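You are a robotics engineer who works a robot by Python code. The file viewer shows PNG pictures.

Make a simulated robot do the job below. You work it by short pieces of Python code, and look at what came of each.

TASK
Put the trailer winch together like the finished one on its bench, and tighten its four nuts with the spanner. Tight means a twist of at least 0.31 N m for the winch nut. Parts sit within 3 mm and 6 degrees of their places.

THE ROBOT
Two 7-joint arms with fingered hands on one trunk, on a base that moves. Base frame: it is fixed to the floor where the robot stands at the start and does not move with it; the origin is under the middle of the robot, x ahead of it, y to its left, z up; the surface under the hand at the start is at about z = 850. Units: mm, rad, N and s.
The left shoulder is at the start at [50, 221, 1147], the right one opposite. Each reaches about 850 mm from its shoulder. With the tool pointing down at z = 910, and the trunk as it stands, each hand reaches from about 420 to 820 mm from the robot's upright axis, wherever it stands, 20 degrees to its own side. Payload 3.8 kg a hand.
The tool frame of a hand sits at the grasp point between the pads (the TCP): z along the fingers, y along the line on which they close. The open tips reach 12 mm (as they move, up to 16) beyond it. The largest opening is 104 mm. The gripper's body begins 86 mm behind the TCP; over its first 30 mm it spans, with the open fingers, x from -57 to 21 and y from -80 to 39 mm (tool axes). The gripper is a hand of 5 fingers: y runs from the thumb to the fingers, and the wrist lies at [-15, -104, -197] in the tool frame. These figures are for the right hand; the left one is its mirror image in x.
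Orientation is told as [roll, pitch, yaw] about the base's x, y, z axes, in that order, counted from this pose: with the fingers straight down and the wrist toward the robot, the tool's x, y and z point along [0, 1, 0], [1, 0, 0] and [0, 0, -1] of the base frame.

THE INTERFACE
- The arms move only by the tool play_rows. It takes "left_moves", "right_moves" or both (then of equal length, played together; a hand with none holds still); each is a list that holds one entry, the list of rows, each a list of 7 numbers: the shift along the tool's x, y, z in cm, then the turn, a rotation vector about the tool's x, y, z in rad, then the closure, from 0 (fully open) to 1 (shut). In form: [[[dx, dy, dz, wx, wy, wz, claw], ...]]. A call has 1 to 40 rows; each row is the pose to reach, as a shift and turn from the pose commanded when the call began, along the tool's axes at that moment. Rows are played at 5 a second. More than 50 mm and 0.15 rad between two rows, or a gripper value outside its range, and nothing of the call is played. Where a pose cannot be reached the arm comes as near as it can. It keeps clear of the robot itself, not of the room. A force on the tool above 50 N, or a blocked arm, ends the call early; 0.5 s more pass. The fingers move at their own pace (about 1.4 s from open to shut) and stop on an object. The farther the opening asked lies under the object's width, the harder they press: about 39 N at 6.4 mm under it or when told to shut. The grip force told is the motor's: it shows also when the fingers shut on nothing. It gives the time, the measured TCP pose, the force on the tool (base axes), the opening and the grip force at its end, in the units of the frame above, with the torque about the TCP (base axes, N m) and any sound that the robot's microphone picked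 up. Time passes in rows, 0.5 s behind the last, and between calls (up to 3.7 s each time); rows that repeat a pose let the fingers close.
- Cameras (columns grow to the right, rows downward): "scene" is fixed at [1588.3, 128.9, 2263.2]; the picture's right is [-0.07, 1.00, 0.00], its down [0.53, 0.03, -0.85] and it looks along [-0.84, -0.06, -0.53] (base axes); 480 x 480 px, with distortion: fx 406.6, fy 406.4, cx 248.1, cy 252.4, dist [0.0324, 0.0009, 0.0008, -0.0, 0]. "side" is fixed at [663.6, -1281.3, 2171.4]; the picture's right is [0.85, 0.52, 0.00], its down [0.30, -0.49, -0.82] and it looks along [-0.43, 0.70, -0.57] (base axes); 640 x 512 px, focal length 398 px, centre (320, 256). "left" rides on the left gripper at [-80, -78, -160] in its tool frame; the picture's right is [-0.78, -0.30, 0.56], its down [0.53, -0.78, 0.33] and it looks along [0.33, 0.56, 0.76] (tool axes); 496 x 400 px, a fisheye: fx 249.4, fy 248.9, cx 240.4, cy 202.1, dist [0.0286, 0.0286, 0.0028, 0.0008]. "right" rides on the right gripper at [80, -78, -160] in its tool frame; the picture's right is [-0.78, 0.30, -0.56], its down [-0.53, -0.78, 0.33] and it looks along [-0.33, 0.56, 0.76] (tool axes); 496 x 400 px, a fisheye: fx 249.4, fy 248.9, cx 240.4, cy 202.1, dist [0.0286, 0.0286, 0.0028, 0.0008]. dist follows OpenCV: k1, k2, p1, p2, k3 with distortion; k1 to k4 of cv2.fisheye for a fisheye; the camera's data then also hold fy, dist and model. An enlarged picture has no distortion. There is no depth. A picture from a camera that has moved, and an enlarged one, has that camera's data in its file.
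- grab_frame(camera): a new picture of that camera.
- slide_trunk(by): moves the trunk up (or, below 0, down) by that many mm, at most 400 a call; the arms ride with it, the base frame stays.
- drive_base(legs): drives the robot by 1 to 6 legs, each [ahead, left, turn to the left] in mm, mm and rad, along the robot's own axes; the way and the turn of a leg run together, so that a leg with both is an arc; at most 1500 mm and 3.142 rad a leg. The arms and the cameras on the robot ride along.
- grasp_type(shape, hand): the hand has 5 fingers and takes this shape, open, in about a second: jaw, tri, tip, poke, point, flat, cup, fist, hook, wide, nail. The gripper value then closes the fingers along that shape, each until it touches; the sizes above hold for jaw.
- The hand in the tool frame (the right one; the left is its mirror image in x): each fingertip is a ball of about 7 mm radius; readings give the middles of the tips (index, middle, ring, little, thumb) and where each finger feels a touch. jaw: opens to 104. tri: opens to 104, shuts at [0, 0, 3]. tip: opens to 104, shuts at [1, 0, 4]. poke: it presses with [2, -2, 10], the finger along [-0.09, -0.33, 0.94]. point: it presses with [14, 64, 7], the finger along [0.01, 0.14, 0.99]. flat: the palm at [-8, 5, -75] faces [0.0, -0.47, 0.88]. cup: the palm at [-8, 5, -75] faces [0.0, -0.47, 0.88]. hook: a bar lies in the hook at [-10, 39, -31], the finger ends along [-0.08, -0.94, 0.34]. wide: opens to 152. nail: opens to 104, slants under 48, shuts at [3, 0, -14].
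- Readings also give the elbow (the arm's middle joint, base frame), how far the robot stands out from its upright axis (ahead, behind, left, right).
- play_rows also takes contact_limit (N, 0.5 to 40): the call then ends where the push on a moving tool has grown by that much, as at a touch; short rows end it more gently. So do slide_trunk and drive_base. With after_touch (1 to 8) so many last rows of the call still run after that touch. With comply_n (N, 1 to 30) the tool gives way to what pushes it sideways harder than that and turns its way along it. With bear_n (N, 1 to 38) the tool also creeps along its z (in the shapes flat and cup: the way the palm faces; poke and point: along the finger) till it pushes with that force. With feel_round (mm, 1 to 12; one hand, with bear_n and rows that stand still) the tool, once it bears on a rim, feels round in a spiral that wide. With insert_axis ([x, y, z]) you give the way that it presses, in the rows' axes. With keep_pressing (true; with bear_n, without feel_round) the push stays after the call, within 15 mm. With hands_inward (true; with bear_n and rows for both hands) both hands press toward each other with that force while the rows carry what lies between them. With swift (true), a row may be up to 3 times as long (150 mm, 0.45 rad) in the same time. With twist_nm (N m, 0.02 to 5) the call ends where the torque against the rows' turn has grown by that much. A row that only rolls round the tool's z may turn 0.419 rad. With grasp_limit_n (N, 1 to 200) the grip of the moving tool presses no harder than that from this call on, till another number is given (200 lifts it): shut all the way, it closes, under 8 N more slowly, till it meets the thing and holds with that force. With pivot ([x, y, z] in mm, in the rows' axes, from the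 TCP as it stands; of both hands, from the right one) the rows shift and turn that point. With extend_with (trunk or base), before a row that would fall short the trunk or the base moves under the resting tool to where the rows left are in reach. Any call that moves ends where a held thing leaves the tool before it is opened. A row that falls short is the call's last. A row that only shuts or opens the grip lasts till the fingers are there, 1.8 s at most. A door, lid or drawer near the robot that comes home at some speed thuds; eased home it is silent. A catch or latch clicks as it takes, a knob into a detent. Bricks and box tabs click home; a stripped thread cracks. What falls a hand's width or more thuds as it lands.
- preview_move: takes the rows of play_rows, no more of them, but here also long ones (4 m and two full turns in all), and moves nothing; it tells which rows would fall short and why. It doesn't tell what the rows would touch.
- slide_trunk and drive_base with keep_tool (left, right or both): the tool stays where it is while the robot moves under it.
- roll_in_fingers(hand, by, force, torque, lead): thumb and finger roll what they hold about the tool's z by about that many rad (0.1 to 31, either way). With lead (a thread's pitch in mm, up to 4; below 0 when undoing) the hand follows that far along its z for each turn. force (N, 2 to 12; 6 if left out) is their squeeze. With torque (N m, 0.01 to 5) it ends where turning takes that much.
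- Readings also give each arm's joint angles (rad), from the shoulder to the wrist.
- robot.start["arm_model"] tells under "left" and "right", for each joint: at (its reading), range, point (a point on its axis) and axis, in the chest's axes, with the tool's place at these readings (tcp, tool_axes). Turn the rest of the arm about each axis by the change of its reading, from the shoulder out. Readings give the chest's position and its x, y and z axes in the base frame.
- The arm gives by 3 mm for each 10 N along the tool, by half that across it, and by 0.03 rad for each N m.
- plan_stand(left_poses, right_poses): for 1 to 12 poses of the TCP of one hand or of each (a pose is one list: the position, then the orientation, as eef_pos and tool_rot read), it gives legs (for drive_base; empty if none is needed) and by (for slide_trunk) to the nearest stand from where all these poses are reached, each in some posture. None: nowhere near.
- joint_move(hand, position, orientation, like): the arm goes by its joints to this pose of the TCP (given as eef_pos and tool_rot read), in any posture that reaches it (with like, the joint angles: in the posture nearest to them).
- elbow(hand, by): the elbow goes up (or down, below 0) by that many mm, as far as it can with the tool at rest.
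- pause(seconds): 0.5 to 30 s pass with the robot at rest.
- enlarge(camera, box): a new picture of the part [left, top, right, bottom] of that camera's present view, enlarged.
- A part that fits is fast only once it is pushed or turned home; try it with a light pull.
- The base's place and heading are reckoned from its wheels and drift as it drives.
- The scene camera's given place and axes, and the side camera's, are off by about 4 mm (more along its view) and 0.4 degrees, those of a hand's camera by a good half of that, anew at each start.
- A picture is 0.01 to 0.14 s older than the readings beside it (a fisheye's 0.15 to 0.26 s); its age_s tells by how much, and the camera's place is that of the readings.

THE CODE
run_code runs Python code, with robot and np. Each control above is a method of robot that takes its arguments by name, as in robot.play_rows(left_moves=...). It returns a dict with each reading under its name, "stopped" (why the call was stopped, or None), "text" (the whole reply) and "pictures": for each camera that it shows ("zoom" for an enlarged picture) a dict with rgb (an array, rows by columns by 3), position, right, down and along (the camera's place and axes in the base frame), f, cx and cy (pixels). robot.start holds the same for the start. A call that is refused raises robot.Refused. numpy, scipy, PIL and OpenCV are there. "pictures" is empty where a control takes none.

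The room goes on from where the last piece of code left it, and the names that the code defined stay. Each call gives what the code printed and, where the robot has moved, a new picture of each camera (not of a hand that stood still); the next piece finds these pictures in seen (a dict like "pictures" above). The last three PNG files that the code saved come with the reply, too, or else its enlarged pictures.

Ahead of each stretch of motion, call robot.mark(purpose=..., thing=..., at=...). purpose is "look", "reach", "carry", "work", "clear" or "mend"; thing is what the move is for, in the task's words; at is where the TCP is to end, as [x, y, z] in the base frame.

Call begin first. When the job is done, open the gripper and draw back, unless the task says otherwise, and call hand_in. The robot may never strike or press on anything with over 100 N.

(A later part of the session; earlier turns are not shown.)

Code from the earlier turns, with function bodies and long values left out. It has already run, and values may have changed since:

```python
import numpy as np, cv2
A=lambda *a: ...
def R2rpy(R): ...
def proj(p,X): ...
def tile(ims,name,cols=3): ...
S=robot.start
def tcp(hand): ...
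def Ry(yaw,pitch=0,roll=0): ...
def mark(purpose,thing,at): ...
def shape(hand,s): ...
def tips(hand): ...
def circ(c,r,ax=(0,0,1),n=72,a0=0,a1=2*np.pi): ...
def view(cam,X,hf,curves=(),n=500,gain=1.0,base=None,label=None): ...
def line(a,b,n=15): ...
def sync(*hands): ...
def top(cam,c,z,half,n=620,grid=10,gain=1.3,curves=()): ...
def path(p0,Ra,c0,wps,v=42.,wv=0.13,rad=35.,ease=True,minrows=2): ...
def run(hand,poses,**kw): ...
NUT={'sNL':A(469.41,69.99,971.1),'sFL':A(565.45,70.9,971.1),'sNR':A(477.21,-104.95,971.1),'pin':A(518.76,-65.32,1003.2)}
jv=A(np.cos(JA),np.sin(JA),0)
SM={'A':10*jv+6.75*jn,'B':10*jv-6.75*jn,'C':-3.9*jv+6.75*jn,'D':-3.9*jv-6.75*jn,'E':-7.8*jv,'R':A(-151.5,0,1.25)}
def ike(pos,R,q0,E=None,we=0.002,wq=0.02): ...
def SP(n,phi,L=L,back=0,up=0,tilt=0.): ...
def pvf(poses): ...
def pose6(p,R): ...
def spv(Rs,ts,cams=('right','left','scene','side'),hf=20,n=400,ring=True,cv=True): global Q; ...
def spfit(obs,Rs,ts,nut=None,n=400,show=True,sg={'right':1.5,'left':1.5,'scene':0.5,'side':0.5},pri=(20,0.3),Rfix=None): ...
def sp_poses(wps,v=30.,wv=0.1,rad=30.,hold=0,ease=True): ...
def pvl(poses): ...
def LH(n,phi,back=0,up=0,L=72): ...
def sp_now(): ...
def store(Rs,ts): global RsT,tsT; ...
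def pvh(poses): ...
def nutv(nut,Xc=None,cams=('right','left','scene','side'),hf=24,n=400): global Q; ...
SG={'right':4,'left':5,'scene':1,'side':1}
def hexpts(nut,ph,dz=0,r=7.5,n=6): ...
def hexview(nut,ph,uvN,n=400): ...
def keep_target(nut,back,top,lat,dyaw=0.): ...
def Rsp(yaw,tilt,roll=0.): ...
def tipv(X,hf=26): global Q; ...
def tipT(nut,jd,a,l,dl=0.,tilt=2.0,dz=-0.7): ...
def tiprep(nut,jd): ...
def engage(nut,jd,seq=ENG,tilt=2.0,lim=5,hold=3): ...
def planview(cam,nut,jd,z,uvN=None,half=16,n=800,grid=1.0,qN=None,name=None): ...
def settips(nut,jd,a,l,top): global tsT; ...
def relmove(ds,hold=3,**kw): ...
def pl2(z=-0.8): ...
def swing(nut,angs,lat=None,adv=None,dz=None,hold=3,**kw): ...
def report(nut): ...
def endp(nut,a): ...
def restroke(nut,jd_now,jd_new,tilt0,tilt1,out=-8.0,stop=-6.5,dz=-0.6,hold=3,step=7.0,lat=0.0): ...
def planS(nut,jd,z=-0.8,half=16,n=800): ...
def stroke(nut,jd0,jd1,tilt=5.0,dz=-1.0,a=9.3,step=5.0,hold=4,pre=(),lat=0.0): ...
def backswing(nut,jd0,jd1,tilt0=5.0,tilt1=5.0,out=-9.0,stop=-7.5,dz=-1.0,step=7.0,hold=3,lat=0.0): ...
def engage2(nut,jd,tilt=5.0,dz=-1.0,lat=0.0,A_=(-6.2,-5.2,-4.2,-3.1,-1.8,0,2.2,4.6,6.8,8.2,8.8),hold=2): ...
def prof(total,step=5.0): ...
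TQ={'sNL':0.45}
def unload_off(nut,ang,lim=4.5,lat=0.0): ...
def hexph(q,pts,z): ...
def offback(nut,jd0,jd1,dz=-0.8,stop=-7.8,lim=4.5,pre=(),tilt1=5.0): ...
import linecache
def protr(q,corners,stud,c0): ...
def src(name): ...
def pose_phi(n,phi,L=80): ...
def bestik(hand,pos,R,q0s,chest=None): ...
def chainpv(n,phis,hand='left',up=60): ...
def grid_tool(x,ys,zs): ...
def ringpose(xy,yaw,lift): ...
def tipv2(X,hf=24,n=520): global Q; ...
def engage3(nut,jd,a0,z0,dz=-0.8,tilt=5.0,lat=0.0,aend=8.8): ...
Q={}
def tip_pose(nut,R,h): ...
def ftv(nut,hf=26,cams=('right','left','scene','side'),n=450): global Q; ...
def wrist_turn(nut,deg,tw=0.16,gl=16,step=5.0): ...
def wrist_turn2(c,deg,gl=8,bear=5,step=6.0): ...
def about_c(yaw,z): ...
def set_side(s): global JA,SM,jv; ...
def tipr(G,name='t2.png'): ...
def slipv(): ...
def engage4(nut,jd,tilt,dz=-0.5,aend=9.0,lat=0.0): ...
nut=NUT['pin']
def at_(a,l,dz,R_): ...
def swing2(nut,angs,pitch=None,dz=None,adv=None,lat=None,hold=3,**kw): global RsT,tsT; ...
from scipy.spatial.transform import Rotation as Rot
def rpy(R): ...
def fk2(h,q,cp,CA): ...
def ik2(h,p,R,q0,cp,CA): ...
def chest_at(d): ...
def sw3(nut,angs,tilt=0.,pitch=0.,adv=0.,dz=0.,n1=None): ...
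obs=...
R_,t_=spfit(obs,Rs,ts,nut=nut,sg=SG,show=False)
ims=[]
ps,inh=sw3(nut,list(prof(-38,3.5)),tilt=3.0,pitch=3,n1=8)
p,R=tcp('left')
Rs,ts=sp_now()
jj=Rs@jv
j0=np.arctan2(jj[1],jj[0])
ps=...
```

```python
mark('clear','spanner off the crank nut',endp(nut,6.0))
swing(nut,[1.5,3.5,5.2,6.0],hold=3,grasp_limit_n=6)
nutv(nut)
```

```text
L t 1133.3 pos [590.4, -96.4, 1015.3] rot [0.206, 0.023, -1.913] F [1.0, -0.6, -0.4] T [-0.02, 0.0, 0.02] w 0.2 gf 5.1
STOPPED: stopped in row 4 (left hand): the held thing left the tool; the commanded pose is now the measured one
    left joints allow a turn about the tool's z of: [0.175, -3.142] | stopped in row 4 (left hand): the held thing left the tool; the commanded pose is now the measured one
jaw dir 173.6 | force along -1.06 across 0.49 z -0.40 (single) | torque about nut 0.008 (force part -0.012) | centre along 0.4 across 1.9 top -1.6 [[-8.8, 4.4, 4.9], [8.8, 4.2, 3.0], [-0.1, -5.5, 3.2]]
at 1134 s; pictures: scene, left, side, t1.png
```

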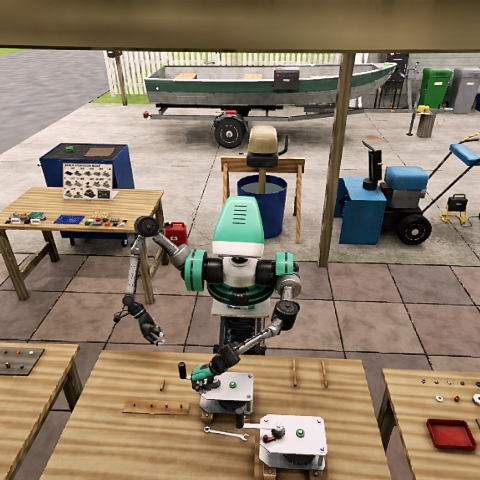

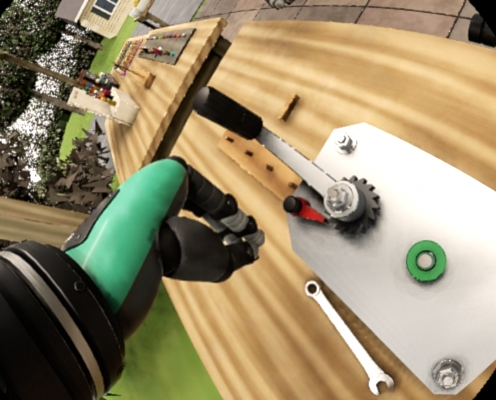

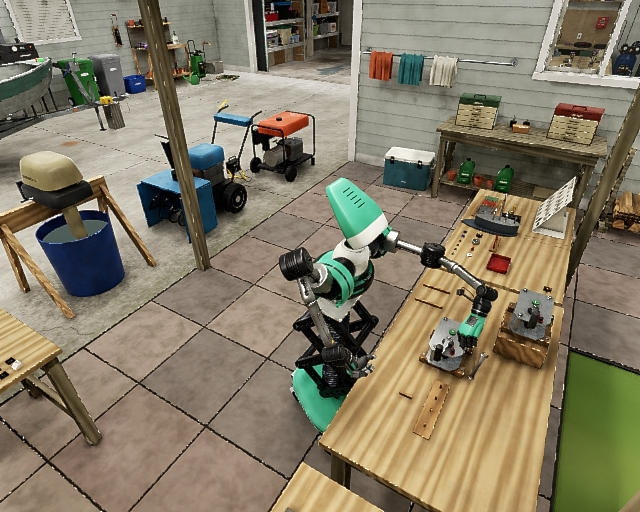

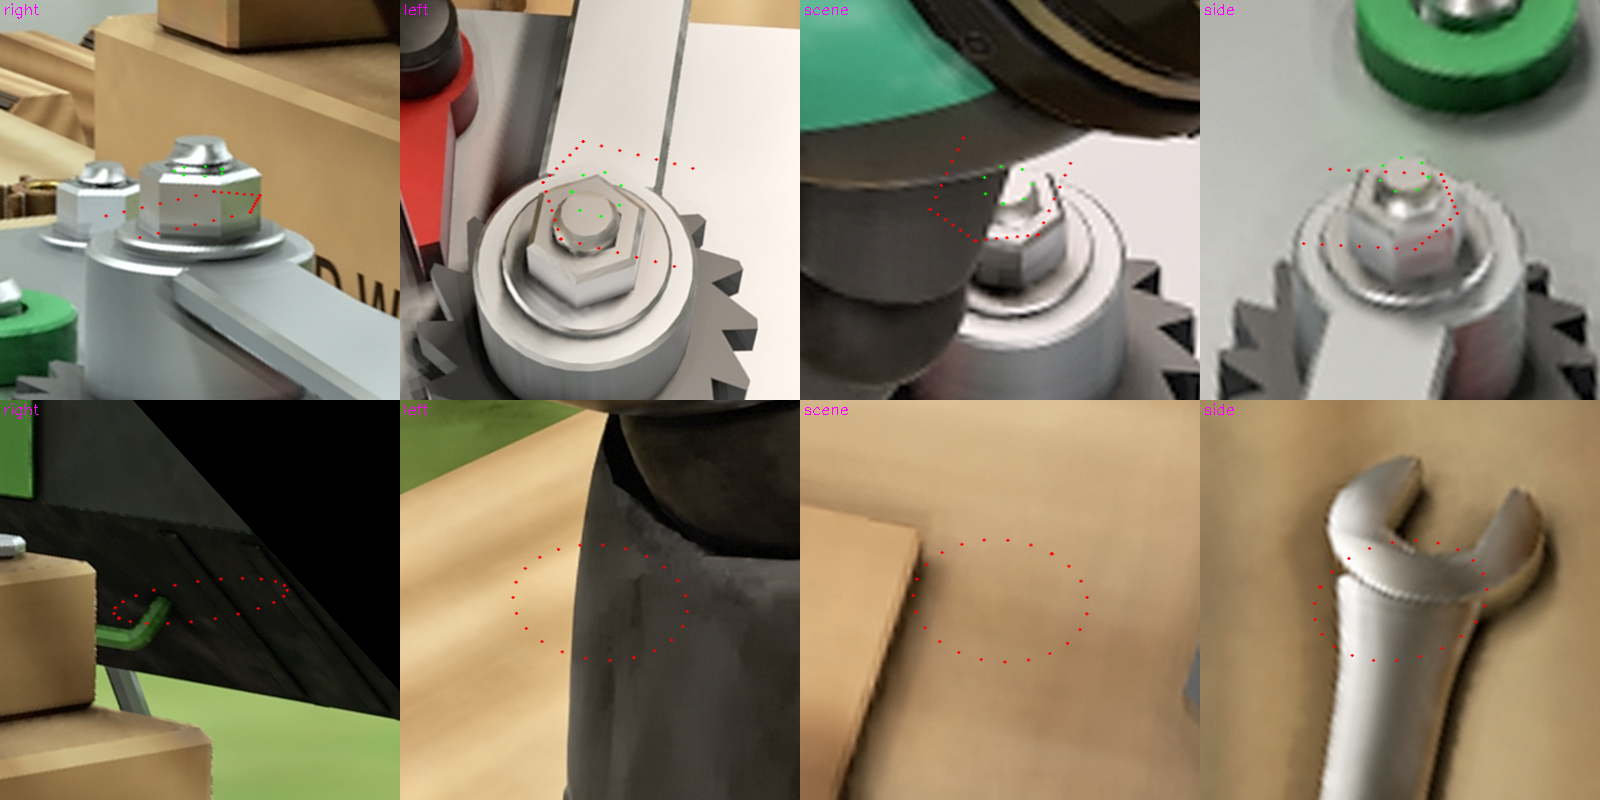

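```python
for n in ('view','top','onz','ringpose','hexph','set_side','tipv2','tipr','ftv','shape'):
    print(src(n))
```

```text
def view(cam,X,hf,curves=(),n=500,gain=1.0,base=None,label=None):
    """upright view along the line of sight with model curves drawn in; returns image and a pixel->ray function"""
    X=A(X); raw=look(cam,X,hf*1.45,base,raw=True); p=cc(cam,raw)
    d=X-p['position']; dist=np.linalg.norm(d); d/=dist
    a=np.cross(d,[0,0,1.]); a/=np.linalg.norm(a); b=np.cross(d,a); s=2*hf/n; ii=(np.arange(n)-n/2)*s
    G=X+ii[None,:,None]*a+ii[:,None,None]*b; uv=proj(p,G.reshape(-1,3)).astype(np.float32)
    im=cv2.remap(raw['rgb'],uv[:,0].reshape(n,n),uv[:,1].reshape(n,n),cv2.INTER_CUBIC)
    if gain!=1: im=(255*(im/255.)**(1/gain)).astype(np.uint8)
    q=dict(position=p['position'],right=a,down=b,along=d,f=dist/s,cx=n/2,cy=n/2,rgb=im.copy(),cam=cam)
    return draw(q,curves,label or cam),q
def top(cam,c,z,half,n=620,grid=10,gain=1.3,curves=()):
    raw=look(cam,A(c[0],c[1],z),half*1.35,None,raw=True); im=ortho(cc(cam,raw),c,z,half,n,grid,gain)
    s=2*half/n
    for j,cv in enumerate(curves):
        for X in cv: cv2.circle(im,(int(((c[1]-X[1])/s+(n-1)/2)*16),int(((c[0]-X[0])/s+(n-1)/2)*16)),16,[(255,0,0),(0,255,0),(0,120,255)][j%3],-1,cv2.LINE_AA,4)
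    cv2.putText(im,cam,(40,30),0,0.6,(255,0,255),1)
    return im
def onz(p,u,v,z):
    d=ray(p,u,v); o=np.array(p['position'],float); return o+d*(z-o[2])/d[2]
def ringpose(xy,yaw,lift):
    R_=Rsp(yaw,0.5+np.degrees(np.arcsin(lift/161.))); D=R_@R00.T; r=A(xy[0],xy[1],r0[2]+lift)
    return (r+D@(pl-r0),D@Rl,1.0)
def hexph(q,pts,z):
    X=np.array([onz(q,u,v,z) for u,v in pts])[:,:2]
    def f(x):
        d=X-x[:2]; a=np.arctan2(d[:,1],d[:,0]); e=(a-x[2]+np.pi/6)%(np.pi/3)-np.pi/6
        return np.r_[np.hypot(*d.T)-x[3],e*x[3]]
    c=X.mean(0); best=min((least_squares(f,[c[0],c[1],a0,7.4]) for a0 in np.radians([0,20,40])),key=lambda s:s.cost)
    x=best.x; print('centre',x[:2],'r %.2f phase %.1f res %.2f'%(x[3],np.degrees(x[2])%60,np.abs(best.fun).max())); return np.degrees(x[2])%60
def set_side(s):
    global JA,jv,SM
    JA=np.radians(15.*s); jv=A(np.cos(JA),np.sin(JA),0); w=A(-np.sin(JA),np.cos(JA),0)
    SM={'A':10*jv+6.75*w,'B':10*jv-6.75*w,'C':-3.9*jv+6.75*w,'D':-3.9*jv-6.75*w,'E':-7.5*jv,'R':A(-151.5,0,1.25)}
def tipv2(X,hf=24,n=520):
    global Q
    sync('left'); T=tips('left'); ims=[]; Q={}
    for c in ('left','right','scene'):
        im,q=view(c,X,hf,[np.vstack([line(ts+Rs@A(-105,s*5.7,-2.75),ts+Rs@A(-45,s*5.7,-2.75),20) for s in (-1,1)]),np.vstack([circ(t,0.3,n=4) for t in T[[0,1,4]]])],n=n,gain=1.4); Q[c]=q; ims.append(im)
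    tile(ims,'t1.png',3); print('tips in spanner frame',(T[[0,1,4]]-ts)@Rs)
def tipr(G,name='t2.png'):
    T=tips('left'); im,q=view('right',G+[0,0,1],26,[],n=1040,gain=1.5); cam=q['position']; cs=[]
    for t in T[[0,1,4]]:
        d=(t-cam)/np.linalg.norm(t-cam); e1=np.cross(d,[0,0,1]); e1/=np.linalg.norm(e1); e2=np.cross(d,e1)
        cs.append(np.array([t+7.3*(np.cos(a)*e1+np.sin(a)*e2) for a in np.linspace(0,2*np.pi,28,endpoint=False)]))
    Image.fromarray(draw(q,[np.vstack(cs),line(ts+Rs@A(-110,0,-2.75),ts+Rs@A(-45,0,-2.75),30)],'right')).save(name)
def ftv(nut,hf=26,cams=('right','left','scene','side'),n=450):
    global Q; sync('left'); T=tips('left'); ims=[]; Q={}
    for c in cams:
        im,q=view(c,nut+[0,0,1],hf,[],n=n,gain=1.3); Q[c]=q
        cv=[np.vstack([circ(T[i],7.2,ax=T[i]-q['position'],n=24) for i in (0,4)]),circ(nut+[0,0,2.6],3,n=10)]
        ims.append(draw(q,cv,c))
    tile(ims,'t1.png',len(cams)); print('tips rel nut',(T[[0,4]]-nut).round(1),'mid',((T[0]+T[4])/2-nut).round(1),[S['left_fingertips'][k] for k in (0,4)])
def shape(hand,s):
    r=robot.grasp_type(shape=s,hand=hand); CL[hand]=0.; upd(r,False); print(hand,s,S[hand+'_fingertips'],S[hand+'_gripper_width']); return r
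at 1134 s; pictures: none, as the robot has not moved
```

```python
TZ=849.7
ims=[]
for c in ('left','scene','side'):
    ims.append(top(c,(660,-20),TZ+5.5,130,n=620))
tile(ims,'t1.png',3)
ims=[]
for c in ('left','scene','side'):
    ims.append(top(c,(525,-110),985,100,n=620))
tile(ims,'t2.png',3)
L=[k for k,v in linecache.cache.items() if k.startswith('code')]
print(len(L),L[-1])
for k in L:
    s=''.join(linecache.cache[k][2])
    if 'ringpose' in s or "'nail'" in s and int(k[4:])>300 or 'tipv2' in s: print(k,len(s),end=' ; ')
```

```text
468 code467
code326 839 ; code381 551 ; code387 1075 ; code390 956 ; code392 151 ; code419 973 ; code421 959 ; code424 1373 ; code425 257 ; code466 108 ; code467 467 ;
at 1134 s; pictures: t1.png, t2.png
```

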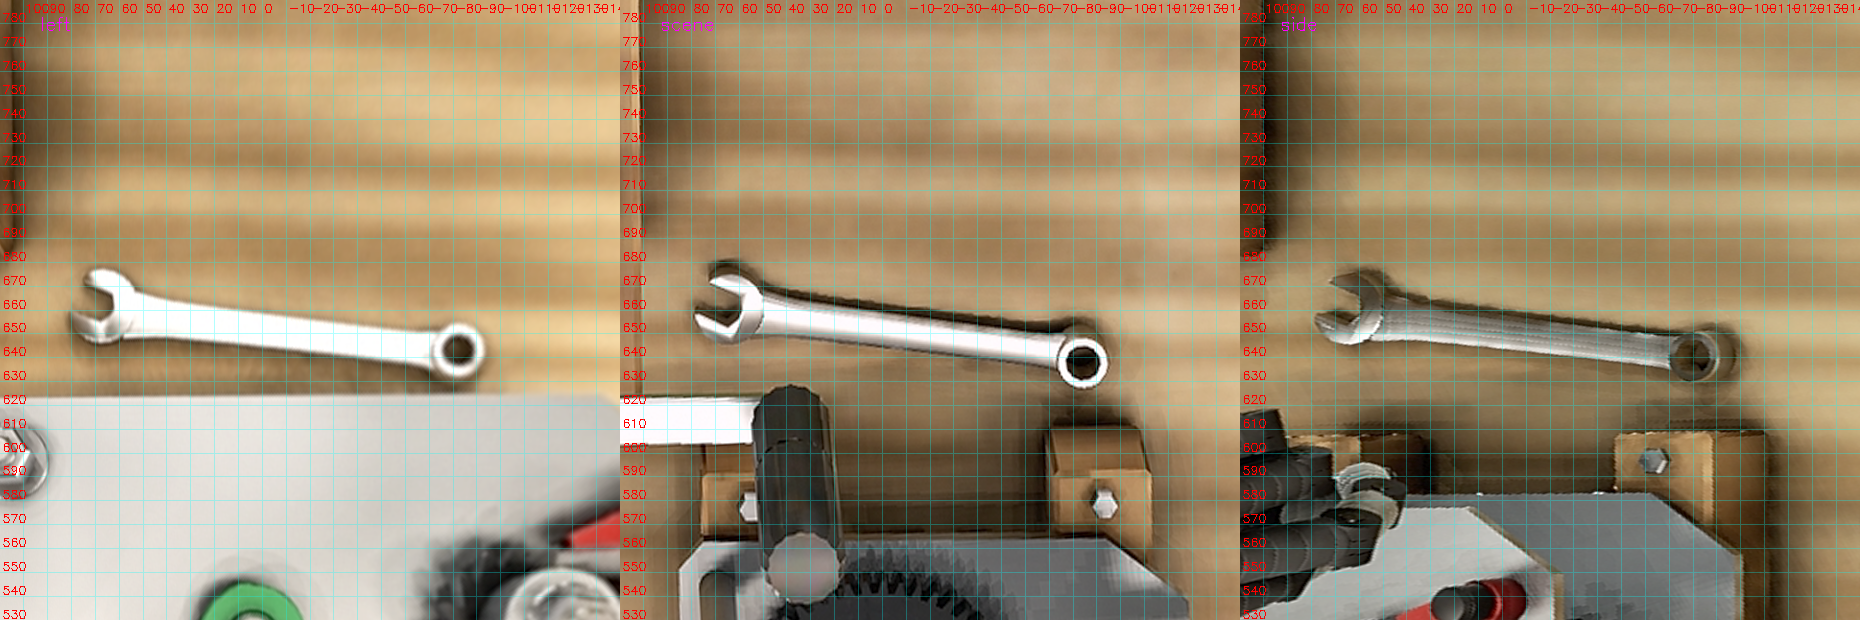

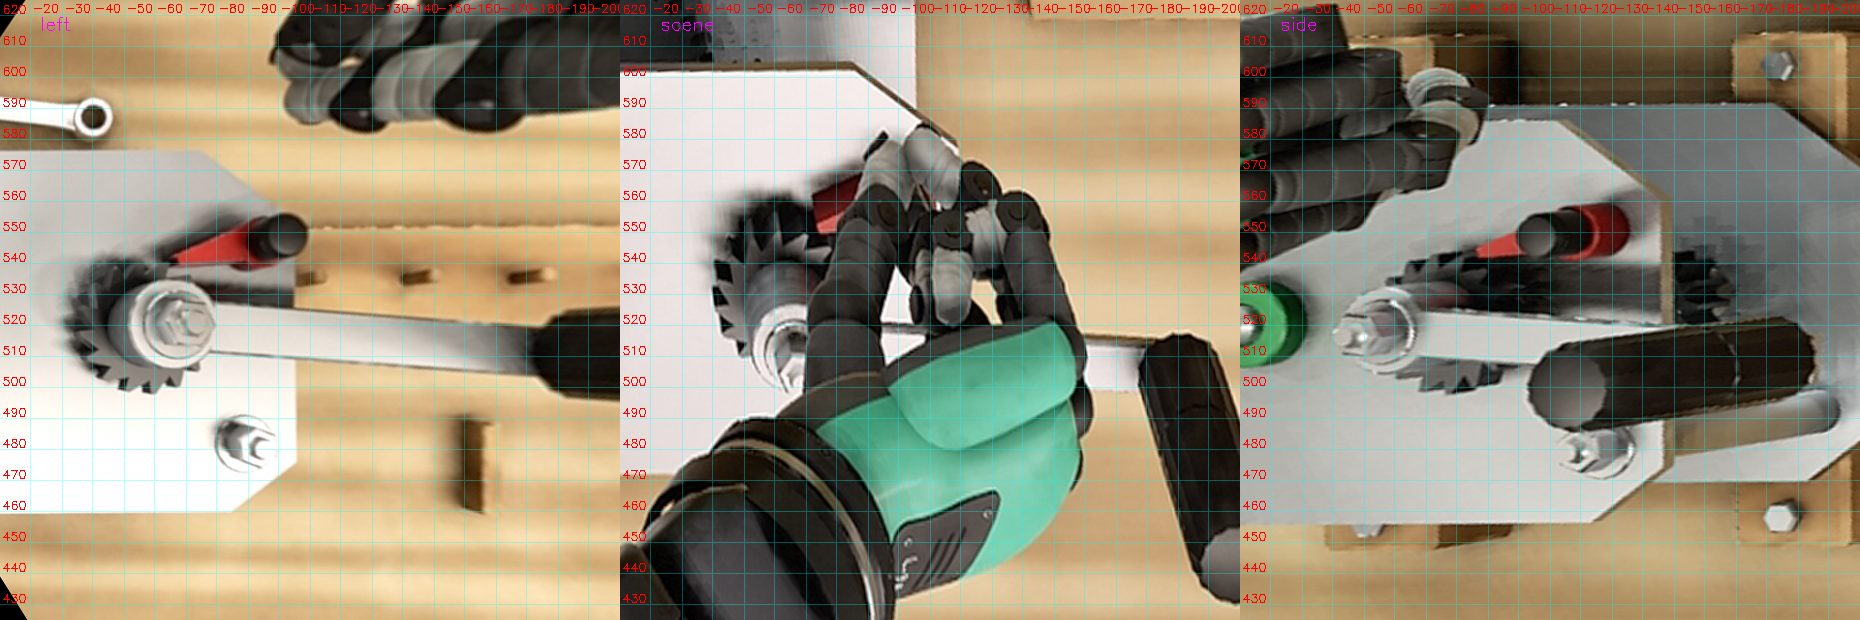

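```python
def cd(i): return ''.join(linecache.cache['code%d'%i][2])
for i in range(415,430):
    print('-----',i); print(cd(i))
```

```text
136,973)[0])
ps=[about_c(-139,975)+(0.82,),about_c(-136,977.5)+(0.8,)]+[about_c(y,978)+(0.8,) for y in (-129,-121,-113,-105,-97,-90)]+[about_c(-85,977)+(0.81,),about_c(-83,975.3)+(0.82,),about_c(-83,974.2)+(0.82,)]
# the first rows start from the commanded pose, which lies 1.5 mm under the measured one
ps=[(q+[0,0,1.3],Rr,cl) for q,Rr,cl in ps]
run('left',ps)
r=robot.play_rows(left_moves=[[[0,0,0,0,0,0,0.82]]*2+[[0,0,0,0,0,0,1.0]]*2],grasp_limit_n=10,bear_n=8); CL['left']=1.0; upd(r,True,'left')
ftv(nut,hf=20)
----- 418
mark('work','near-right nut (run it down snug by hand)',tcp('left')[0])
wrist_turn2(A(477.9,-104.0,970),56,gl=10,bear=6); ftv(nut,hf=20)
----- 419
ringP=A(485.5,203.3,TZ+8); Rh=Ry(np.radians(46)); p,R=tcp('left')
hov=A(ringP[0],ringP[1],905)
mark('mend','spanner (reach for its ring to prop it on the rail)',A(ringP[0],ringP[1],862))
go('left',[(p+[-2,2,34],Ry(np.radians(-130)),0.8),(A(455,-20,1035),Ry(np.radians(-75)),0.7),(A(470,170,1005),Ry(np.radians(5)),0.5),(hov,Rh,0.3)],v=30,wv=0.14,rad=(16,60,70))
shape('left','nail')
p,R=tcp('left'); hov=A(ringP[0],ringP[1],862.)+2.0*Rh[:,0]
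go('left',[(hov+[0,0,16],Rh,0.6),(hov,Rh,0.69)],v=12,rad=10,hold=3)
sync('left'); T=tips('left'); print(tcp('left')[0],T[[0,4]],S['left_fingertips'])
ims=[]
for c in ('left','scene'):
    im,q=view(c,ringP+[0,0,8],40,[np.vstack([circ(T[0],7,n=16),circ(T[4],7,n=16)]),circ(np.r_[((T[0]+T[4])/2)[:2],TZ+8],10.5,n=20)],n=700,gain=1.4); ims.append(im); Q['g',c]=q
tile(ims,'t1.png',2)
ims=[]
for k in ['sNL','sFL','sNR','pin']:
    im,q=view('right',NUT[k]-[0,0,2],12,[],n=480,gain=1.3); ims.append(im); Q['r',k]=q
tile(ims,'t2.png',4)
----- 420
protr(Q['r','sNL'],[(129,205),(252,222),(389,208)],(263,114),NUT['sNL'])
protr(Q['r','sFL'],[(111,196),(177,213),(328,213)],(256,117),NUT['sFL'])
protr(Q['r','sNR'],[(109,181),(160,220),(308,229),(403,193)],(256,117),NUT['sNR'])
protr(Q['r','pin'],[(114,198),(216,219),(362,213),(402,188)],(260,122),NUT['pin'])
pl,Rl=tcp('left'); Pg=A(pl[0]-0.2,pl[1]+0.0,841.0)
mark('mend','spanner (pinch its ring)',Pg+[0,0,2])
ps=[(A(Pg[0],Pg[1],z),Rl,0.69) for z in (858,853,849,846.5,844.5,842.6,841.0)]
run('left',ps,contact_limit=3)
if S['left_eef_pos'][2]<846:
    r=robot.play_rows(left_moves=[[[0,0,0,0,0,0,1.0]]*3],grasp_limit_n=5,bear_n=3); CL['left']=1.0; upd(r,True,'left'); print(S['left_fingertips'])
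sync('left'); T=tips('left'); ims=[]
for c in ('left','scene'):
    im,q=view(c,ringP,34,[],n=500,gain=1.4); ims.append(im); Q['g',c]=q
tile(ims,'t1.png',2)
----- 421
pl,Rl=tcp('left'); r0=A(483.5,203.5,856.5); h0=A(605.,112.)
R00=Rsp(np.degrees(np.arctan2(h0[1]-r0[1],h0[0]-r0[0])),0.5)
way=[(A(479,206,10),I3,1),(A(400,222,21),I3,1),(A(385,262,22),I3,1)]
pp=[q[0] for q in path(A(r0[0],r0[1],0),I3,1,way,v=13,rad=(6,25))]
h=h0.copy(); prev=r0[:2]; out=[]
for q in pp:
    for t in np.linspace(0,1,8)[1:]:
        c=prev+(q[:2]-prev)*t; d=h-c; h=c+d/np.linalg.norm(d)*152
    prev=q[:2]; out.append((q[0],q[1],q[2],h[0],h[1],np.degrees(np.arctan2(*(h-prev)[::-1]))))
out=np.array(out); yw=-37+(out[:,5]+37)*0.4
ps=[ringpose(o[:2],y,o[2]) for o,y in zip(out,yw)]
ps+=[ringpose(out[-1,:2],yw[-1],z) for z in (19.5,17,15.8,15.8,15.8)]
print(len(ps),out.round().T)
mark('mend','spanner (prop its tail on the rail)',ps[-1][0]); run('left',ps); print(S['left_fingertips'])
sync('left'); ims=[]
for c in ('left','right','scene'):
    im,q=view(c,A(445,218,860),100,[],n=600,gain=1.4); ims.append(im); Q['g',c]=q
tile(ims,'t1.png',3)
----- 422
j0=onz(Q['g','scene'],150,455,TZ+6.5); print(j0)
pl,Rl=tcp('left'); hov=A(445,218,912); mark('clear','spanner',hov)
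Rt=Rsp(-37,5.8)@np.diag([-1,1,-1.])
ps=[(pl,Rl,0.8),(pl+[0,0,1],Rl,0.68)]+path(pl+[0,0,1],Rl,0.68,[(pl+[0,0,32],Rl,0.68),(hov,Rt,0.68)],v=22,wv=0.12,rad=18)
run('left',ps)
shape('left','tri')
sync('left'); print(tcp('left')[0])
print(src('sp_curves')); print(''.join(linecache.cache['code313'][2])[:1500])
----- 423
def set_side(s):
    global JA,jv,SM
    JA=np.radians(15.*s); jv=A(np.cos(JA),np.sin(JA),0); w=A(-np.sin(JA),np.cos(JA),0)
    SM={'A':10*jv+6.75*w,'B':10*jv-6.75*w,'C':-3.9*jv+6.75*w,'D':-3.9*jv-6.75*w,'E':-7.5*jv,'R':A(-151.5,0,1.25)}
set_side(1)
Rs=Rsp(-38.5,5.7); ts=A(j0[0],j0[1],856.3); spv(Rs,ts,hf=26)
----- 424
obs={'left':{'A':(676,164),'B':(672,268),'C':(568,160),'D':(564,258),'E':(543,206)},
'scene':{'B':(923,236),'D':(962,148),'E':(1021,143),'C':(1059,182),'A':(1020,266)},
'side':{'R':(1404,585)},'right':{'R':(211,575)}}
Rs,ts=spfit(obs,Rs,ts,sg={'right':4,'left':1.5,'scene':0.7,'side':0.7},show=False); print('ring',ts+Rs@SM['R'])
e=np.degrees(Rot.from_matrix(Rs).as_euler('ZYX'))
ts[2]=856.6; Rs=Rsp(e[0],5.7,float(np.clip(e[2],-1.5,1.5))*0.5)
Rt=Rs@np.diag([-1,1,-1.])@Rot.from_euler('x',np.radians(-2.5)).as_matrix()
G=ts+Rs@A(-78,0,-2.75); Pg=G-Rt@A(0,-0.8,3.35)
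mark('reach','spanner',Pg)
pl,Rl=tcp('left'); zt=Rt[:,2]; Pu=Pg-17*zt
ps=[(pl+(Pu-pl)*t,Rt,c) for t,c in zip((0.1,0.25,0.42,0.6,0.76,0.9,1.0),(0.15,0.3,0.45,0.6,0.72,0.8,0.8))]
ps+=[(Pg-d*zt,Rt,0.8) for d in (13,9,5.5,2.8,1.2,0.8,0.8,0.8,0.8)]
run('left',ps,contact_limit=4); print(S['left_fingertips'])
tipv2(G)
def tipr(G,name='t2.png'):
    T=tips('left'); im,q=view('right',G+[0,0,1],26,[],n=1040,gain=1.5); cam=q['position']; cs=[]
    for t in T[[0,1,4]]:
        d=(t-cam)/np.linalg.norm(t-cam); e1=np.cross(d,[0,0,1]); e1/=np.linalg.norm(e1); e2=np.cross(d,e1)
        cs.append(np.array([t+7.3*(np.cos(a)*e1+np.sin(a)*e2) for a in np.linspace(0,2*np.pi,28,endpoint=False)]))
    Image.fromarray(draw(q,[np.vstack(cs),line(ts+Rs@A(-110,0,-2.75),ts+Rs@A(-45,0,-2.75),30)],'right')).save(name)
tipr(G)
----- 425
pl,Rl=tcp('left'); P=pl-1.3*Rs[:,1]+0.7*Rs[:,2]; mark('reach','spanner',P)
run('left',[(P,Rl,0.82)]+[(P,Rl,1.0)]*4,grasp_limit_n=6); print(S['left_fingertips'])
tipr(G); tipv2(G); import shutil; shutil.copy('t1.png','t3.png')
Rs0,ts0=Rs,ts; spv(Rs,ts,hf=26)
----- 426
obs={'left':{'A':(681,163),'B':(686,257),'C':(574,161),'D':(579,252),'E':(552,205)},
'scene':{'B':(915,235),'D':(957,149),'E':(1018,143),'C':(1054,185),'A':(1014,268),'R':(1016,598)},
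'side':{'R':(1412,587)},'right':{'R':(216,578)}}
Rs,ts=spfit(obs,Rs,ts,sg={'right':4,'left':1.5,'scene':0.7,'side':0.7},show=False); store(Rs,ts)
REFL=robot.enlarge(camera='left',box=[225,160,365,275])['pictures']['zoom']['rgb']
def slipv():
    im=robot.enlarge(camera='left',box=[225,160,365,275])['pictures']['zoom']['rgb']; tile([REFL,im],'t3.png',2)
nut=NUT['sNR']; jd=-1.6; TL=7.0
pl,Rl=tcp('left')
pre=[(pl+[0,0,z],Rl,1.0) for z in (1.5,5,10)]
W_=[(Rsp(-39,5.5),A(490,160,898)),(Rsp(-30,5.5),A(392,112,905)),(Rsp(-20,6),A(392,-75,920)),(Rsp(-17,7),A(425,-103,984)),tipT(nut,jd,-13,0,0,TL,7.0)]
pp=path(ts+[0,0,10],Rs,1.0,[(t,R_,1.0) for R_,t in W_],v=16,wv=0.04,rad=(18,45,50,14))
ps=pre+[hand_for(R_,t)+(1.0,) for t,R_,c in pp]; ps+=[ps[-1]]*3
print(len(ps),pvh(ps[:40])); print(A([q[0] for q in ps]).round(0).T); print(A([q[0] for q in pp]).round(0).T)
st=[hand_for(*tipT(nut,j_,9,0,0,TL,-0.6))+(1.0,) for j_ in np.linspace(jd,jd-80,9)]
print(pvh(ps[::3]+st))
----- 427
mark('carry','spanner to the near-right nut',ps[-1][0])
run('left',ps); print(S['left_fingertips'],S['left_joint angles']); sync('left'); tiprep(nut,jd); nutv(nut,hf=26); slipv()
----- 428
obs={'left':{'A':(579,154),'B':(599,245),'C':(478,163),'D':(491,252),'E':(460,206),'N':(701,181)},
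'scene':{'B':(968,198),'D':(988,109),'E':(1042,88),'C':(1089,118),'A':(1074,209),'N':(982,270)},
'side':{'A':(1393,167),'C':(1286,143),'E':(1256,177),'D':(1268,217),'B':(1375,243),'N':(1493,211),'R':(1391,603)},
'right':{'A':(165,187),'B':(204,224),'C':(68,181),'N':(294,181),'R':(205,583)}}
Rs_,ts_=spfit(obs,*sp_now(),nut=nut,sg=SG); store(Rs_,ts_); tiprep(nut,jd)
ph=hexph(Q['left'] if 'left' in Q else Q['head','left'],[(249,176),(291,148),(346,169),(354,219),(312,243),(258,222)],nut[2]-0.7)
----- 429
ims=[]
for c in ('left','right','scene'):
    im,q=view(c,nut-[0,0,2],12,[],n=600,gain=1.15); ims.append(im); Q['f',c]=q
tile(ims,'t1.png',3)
at 1134 s; pictures: none, as the robot has not moved
```

```python
import re
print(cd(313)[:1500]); print('---'); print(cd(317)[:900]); print(src('Rsp')); print(src('sp_target')); print(src('Ry'))
set_side(-1)
Rs=Rsp(82.4,0.5); ts=A(662,68,TZ+5.5); spv(Rs,ts,cams=('left','scene','side'),hf=26)
ims=[]
for c in ('left','right','side'):
    im,q=view(c,NUT['pin']-[0,0,2],13,[],n=500,gain=1.15); ims.append(im); Q['f',c]=q
tile(ims,'t2.png',3)
```

```text
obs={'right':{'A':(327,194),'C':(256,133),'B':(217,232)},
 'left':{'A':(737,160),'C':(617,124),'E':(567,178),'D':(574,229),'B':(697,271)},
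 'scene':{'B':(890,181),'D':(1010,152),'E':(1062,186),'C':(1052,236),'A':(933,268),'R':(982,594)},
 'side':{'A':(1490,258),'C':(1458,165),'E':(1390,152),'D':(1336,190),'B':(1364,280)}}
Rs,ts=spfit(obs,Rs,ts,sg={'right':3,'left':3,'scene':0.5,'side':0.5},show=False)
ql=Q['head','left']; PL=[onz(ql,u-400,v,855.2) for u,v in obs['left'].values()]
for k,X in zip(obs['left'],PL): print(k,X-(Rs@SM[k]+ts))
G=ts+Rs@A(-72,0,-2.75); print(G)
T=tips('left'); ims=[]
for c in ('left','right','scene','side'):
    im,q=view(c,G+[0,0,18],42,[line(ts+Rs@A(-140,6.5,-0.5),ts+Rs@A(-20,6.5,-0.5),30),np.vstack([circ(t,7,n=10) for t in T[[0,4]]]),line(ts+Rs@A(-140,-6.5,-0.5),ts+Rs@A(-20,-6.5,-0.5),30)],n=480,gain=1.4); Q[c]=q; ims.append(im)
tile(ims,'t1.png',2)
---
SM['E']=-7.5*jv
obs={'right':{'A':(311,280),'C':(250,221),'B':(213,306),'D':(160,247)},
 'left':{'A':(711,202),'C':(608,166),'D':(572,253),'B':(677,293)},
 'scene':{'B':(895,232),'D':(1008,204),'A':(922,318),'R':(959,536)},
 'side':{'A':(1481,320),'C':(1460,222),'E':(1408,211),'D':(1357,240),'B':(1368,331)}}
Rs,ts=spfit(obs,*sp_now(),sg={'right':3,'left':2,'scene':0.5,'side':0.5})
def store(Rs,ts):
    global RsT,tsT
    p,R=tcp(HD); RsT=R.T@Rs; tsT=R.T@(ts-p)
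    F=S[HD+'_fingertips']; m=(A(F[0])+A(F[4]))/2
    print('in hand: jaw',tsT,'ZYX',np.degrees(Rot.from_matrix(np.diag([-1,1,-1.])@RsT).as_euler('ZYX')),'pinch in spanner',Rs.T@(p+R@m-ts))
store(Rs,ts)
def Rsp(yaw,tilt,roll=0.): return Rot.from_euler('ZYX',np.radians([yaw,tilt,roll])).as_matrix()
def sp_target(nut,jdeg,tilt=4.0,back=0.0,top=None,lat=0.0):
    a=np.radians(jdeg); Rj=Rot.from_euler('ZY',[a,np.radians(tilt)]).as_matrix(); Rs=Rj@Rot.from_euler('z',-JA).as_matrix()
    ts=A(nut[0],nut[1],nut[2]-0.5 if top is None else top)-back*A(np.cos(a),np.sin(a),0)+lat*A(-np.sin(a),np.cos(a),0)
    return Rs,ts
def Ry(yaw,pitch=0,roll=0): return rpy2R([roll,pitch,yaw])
at 1134 s; pictures: t1.png, t2.png
```

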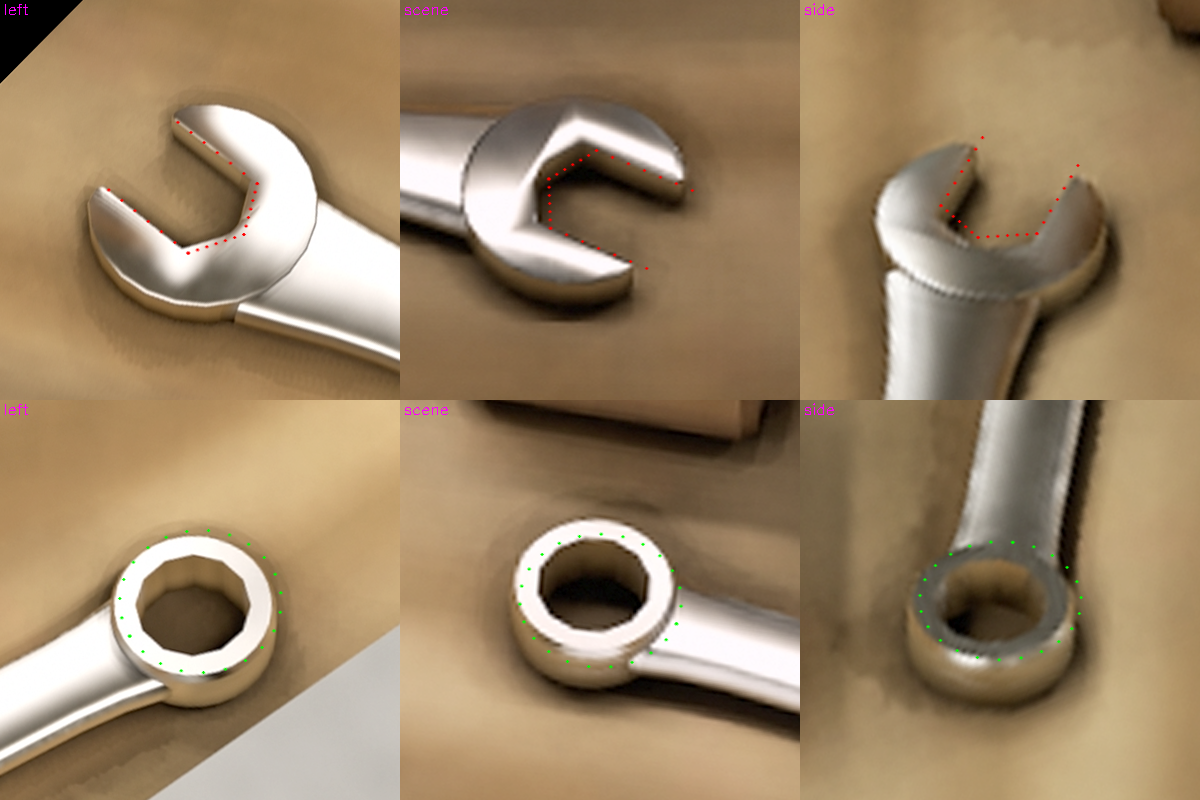

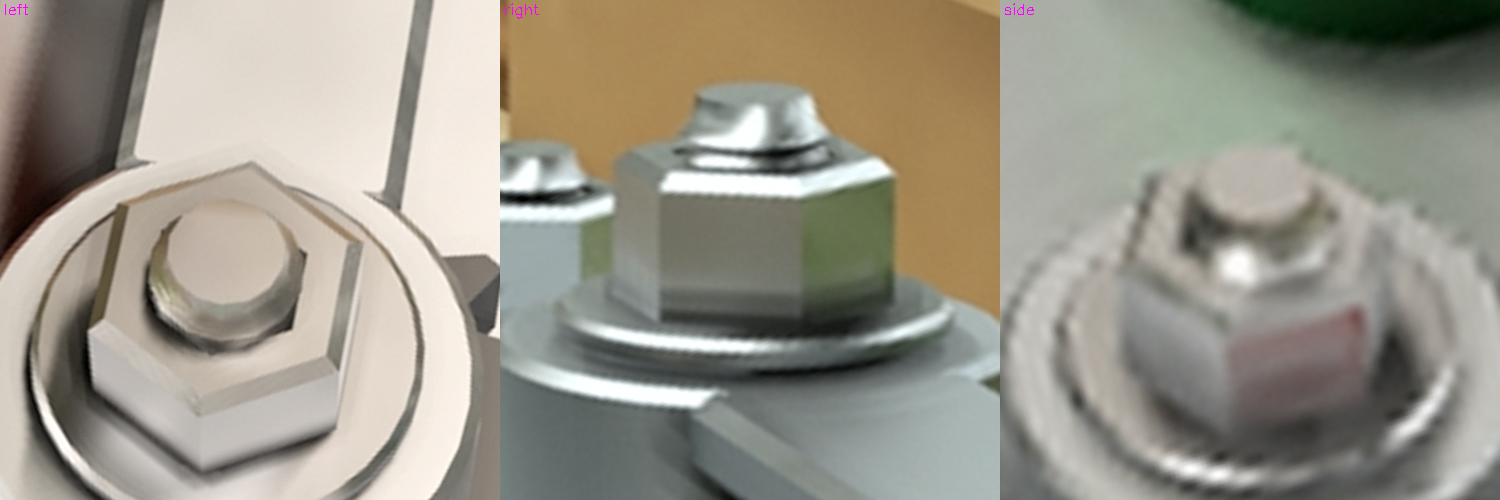

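```python
ph=hexph(Q['f','left'],[(250,163),(362,245),(338,372),(201,415),(88,333),(118,206)],NUT['pin'][2]-0.7); PHpin=ph
obs={'left':{'A':(101,186),'C':(184,247),'E':(239,230),'D':(255,178),'B':(173,117),'R':(193,605)},
'scene':{'A':(684,180),'C':(586,143),'E':(539,174),'D':(541,227),'B':(632,263),'R':(595,585)},
'side':{'A':(975,145),'C':(939,219),'E':(974,246),'D':(1037,247),'B':(1076,178),'R':(993,598)}}
Rs,ts=spfit(obs,Rs,ts,sg={'right':4,'left':2.5,'scene':0.7,'side':0.7},show=False); print('ring',ts+Rs@SM['R'],'COM',ts+Rs@A(-68,0,-2.75))
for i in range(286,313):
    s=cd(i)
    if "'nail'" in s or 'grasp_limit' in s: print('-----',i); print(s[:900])
```

```text
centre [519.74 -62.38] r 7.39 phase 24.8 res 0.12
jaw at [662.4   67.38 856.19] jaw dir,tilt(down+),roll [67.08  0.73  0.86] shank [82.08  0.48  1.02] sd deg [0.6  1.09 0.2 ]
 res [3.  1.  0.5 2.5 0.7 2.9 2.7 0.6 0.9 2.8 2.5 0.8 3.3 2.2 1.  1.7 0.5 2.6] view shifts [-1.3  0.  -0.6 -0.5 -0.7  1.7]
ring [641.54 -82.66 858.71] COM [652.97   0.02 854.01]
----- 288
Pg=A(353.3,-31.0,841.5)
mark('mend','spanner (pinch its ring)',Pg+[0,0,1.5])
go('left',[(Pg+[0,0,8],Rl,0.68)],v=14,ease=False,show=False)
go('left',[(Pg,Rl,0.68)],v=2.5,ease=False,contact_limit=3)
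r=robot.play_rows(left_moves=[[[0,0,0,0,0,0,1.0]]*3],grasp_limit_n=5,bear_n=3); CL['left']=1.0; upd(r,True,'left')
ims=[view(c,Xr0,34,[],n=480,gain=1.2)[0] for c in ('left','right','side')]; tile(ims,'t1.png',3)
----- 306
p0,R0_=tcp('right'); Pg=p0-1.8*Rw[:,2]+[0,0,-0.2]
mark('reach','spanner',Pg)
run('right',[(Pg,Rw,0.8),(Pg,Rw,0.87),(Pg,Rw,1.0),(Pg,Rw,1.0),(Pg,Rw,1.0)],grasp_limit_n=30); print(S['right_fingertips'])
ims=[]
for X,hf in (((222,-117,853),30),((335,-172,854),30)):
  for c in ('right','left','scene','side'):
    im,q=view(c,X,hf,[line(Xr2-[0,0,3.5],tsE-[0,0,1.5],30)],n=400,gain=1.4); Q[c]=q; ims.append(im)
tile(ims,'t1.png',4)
at 1134 s; pictures: none, as the robot has not moved
```

```python
G=ts+Rs@A(-68,0,-2.75); yw=82.08-90; Rg=Ry(np.radians(yw)); uy=Rg[:,1]
hov=A(G[0],G[1],878)+28*uy
mark('mend','spanner (thumb beside its middle, to slide it clear of the winch)',hov+[0,0,-16])
shape('left','nail')
p,R=tcp('left')
wps=[(A(640,-62,1030),Ry(np.radians(-62),0,0.08),0.1),(A(hov[0]+4,hov[1]-6,1000),Ry(np.radians(-14)),0.2),(hov+[0,0,40],Rg,0.2),(hov,Rg,0.2)]
pp=path(p,R,0.0,wps,v=30,wv=0.14,rad=(30,35,20)); print(len(pp),pvh(pp+[(hov+[0,0,-16]+d*uy,Rg,0.2) for d in (0,20,42)]))
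print(np.array([np.r_[q_[0],np.degrees(R2rpy(q_[1])[2])] for q_ in pp]).round(0).T)
```

```text
left nail [[-2.0, 55.8, 2.9], [9.5, -5.0, -44.0], [25.0, -6.7, -57.9], [35.3, -7.9, -62.8], [0.0, -57.5, 1.9]] 92.4
18 every row is in reach
[[ 594.  601.  608.  616.  624.  632.  639.  647.  654.  661.  668.  675.  681.  683.  681.  681.  681.  681.]
 [ -93.  -89.  -84.  -78.  -73.  -67.  -60.  -53.  -46.  -37.  -29.  -21.  -13.   -7.   -5.   -4.   -4.   -4.]
 [1015. 1017. 1020. 1022. 1024. 1025. 1025. 1023. 1020. 1016. 1011. 1003.  989.  962.  933.  905.  886.  878.]
 [-107. -100.  -93.  -85.  -78.  -70.  -62.  -55.  -47.  -39.  -32.  -24.  -16.  -11.   -9.   -8.   -8.   -8.]]
at 1135 s; pictures: scene, left, side
```

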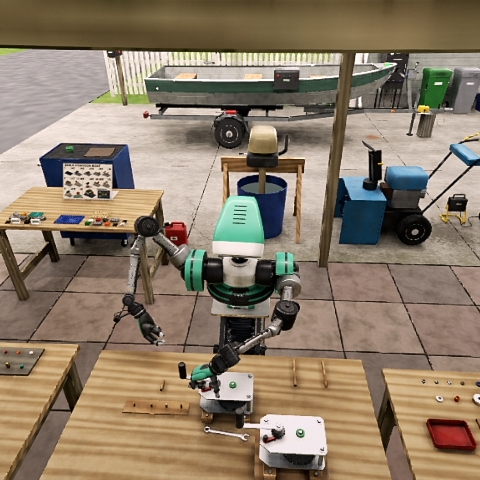

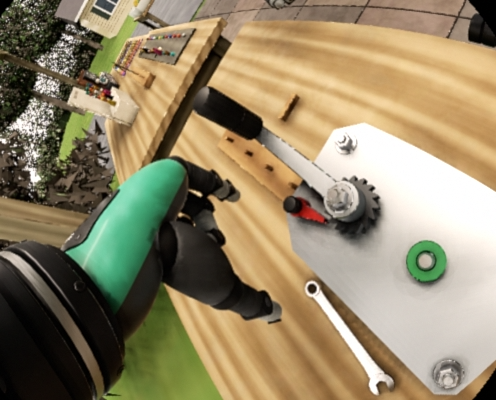

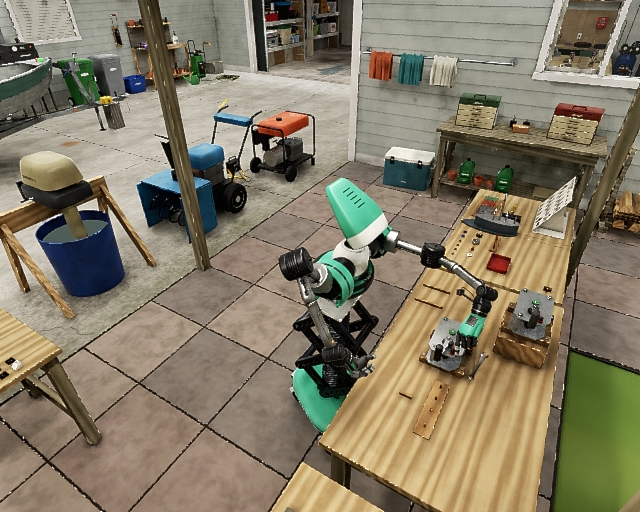

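```python
hov2=hov+[0,0,14]
wps=[(A(640,-62,1030),Ry(np.radians(-62),0,0.08),0.1),(A(hov[0]+4,hov[1]-6,1000),Ry(np.radians(-14)),0.2),(hov+[0,0,50],Rg,0.2),(hov2,Rg,0.2)]
pp=path(p,R,0.0,wps,v=28,wv=0.14,rad=(30,35,15))
run('left',pp+[pp[-1]]*2); sync('left'); T=tips('left'); print(T[[0,4]],S['left_fingertips'])
ims=[]
im,q=view('side',A(620,-10,930),110,[],n=640,gain=1.3); ims.append(im)
im,q=view('left',G+[0,0,10],70,[circ(T[4],7,n=16),circ(A(T[4][0],T[4][1],TZ+8),7,n=16),line(ts+Rs@A(-140,0,-1),ts+Rs@A(-20,0,-1),30)],n=640,gain=1.3); ims.append(im)
im,q=view('right',A(600,-10,960),110,[],n=640,gain=1.3); ims.append(im)
tile(ims,'t1.png',3)
```

```text
L t 1141.1 pos [680.5, -4.3, 893.2] rot [-0.004, -0.002, -0.144] F [-0.2, 1.0, 0.0] T [-0.03, 0.0, 0.02] w 84.1 gf 0.0
    left_mean force: [-0.09, -0.08, 0.17] | right_mean force: [-0.3, -0.54, -0.07] | left joints allow a turn about the tool's z of: [0.873, -0.873]
[[729.   -10.44 889.42]
 [632.5    3.46 890.34]] [[-0.2, 48.7, 3.7], [8.6, -3.9, -48.0], [25.0, -7.0, -54.7], [36.4, -7.6, -60.5], [-0.3, -48.8, 2.6]]
at 1141 s; pictures: scene, left, side, t1.png
```

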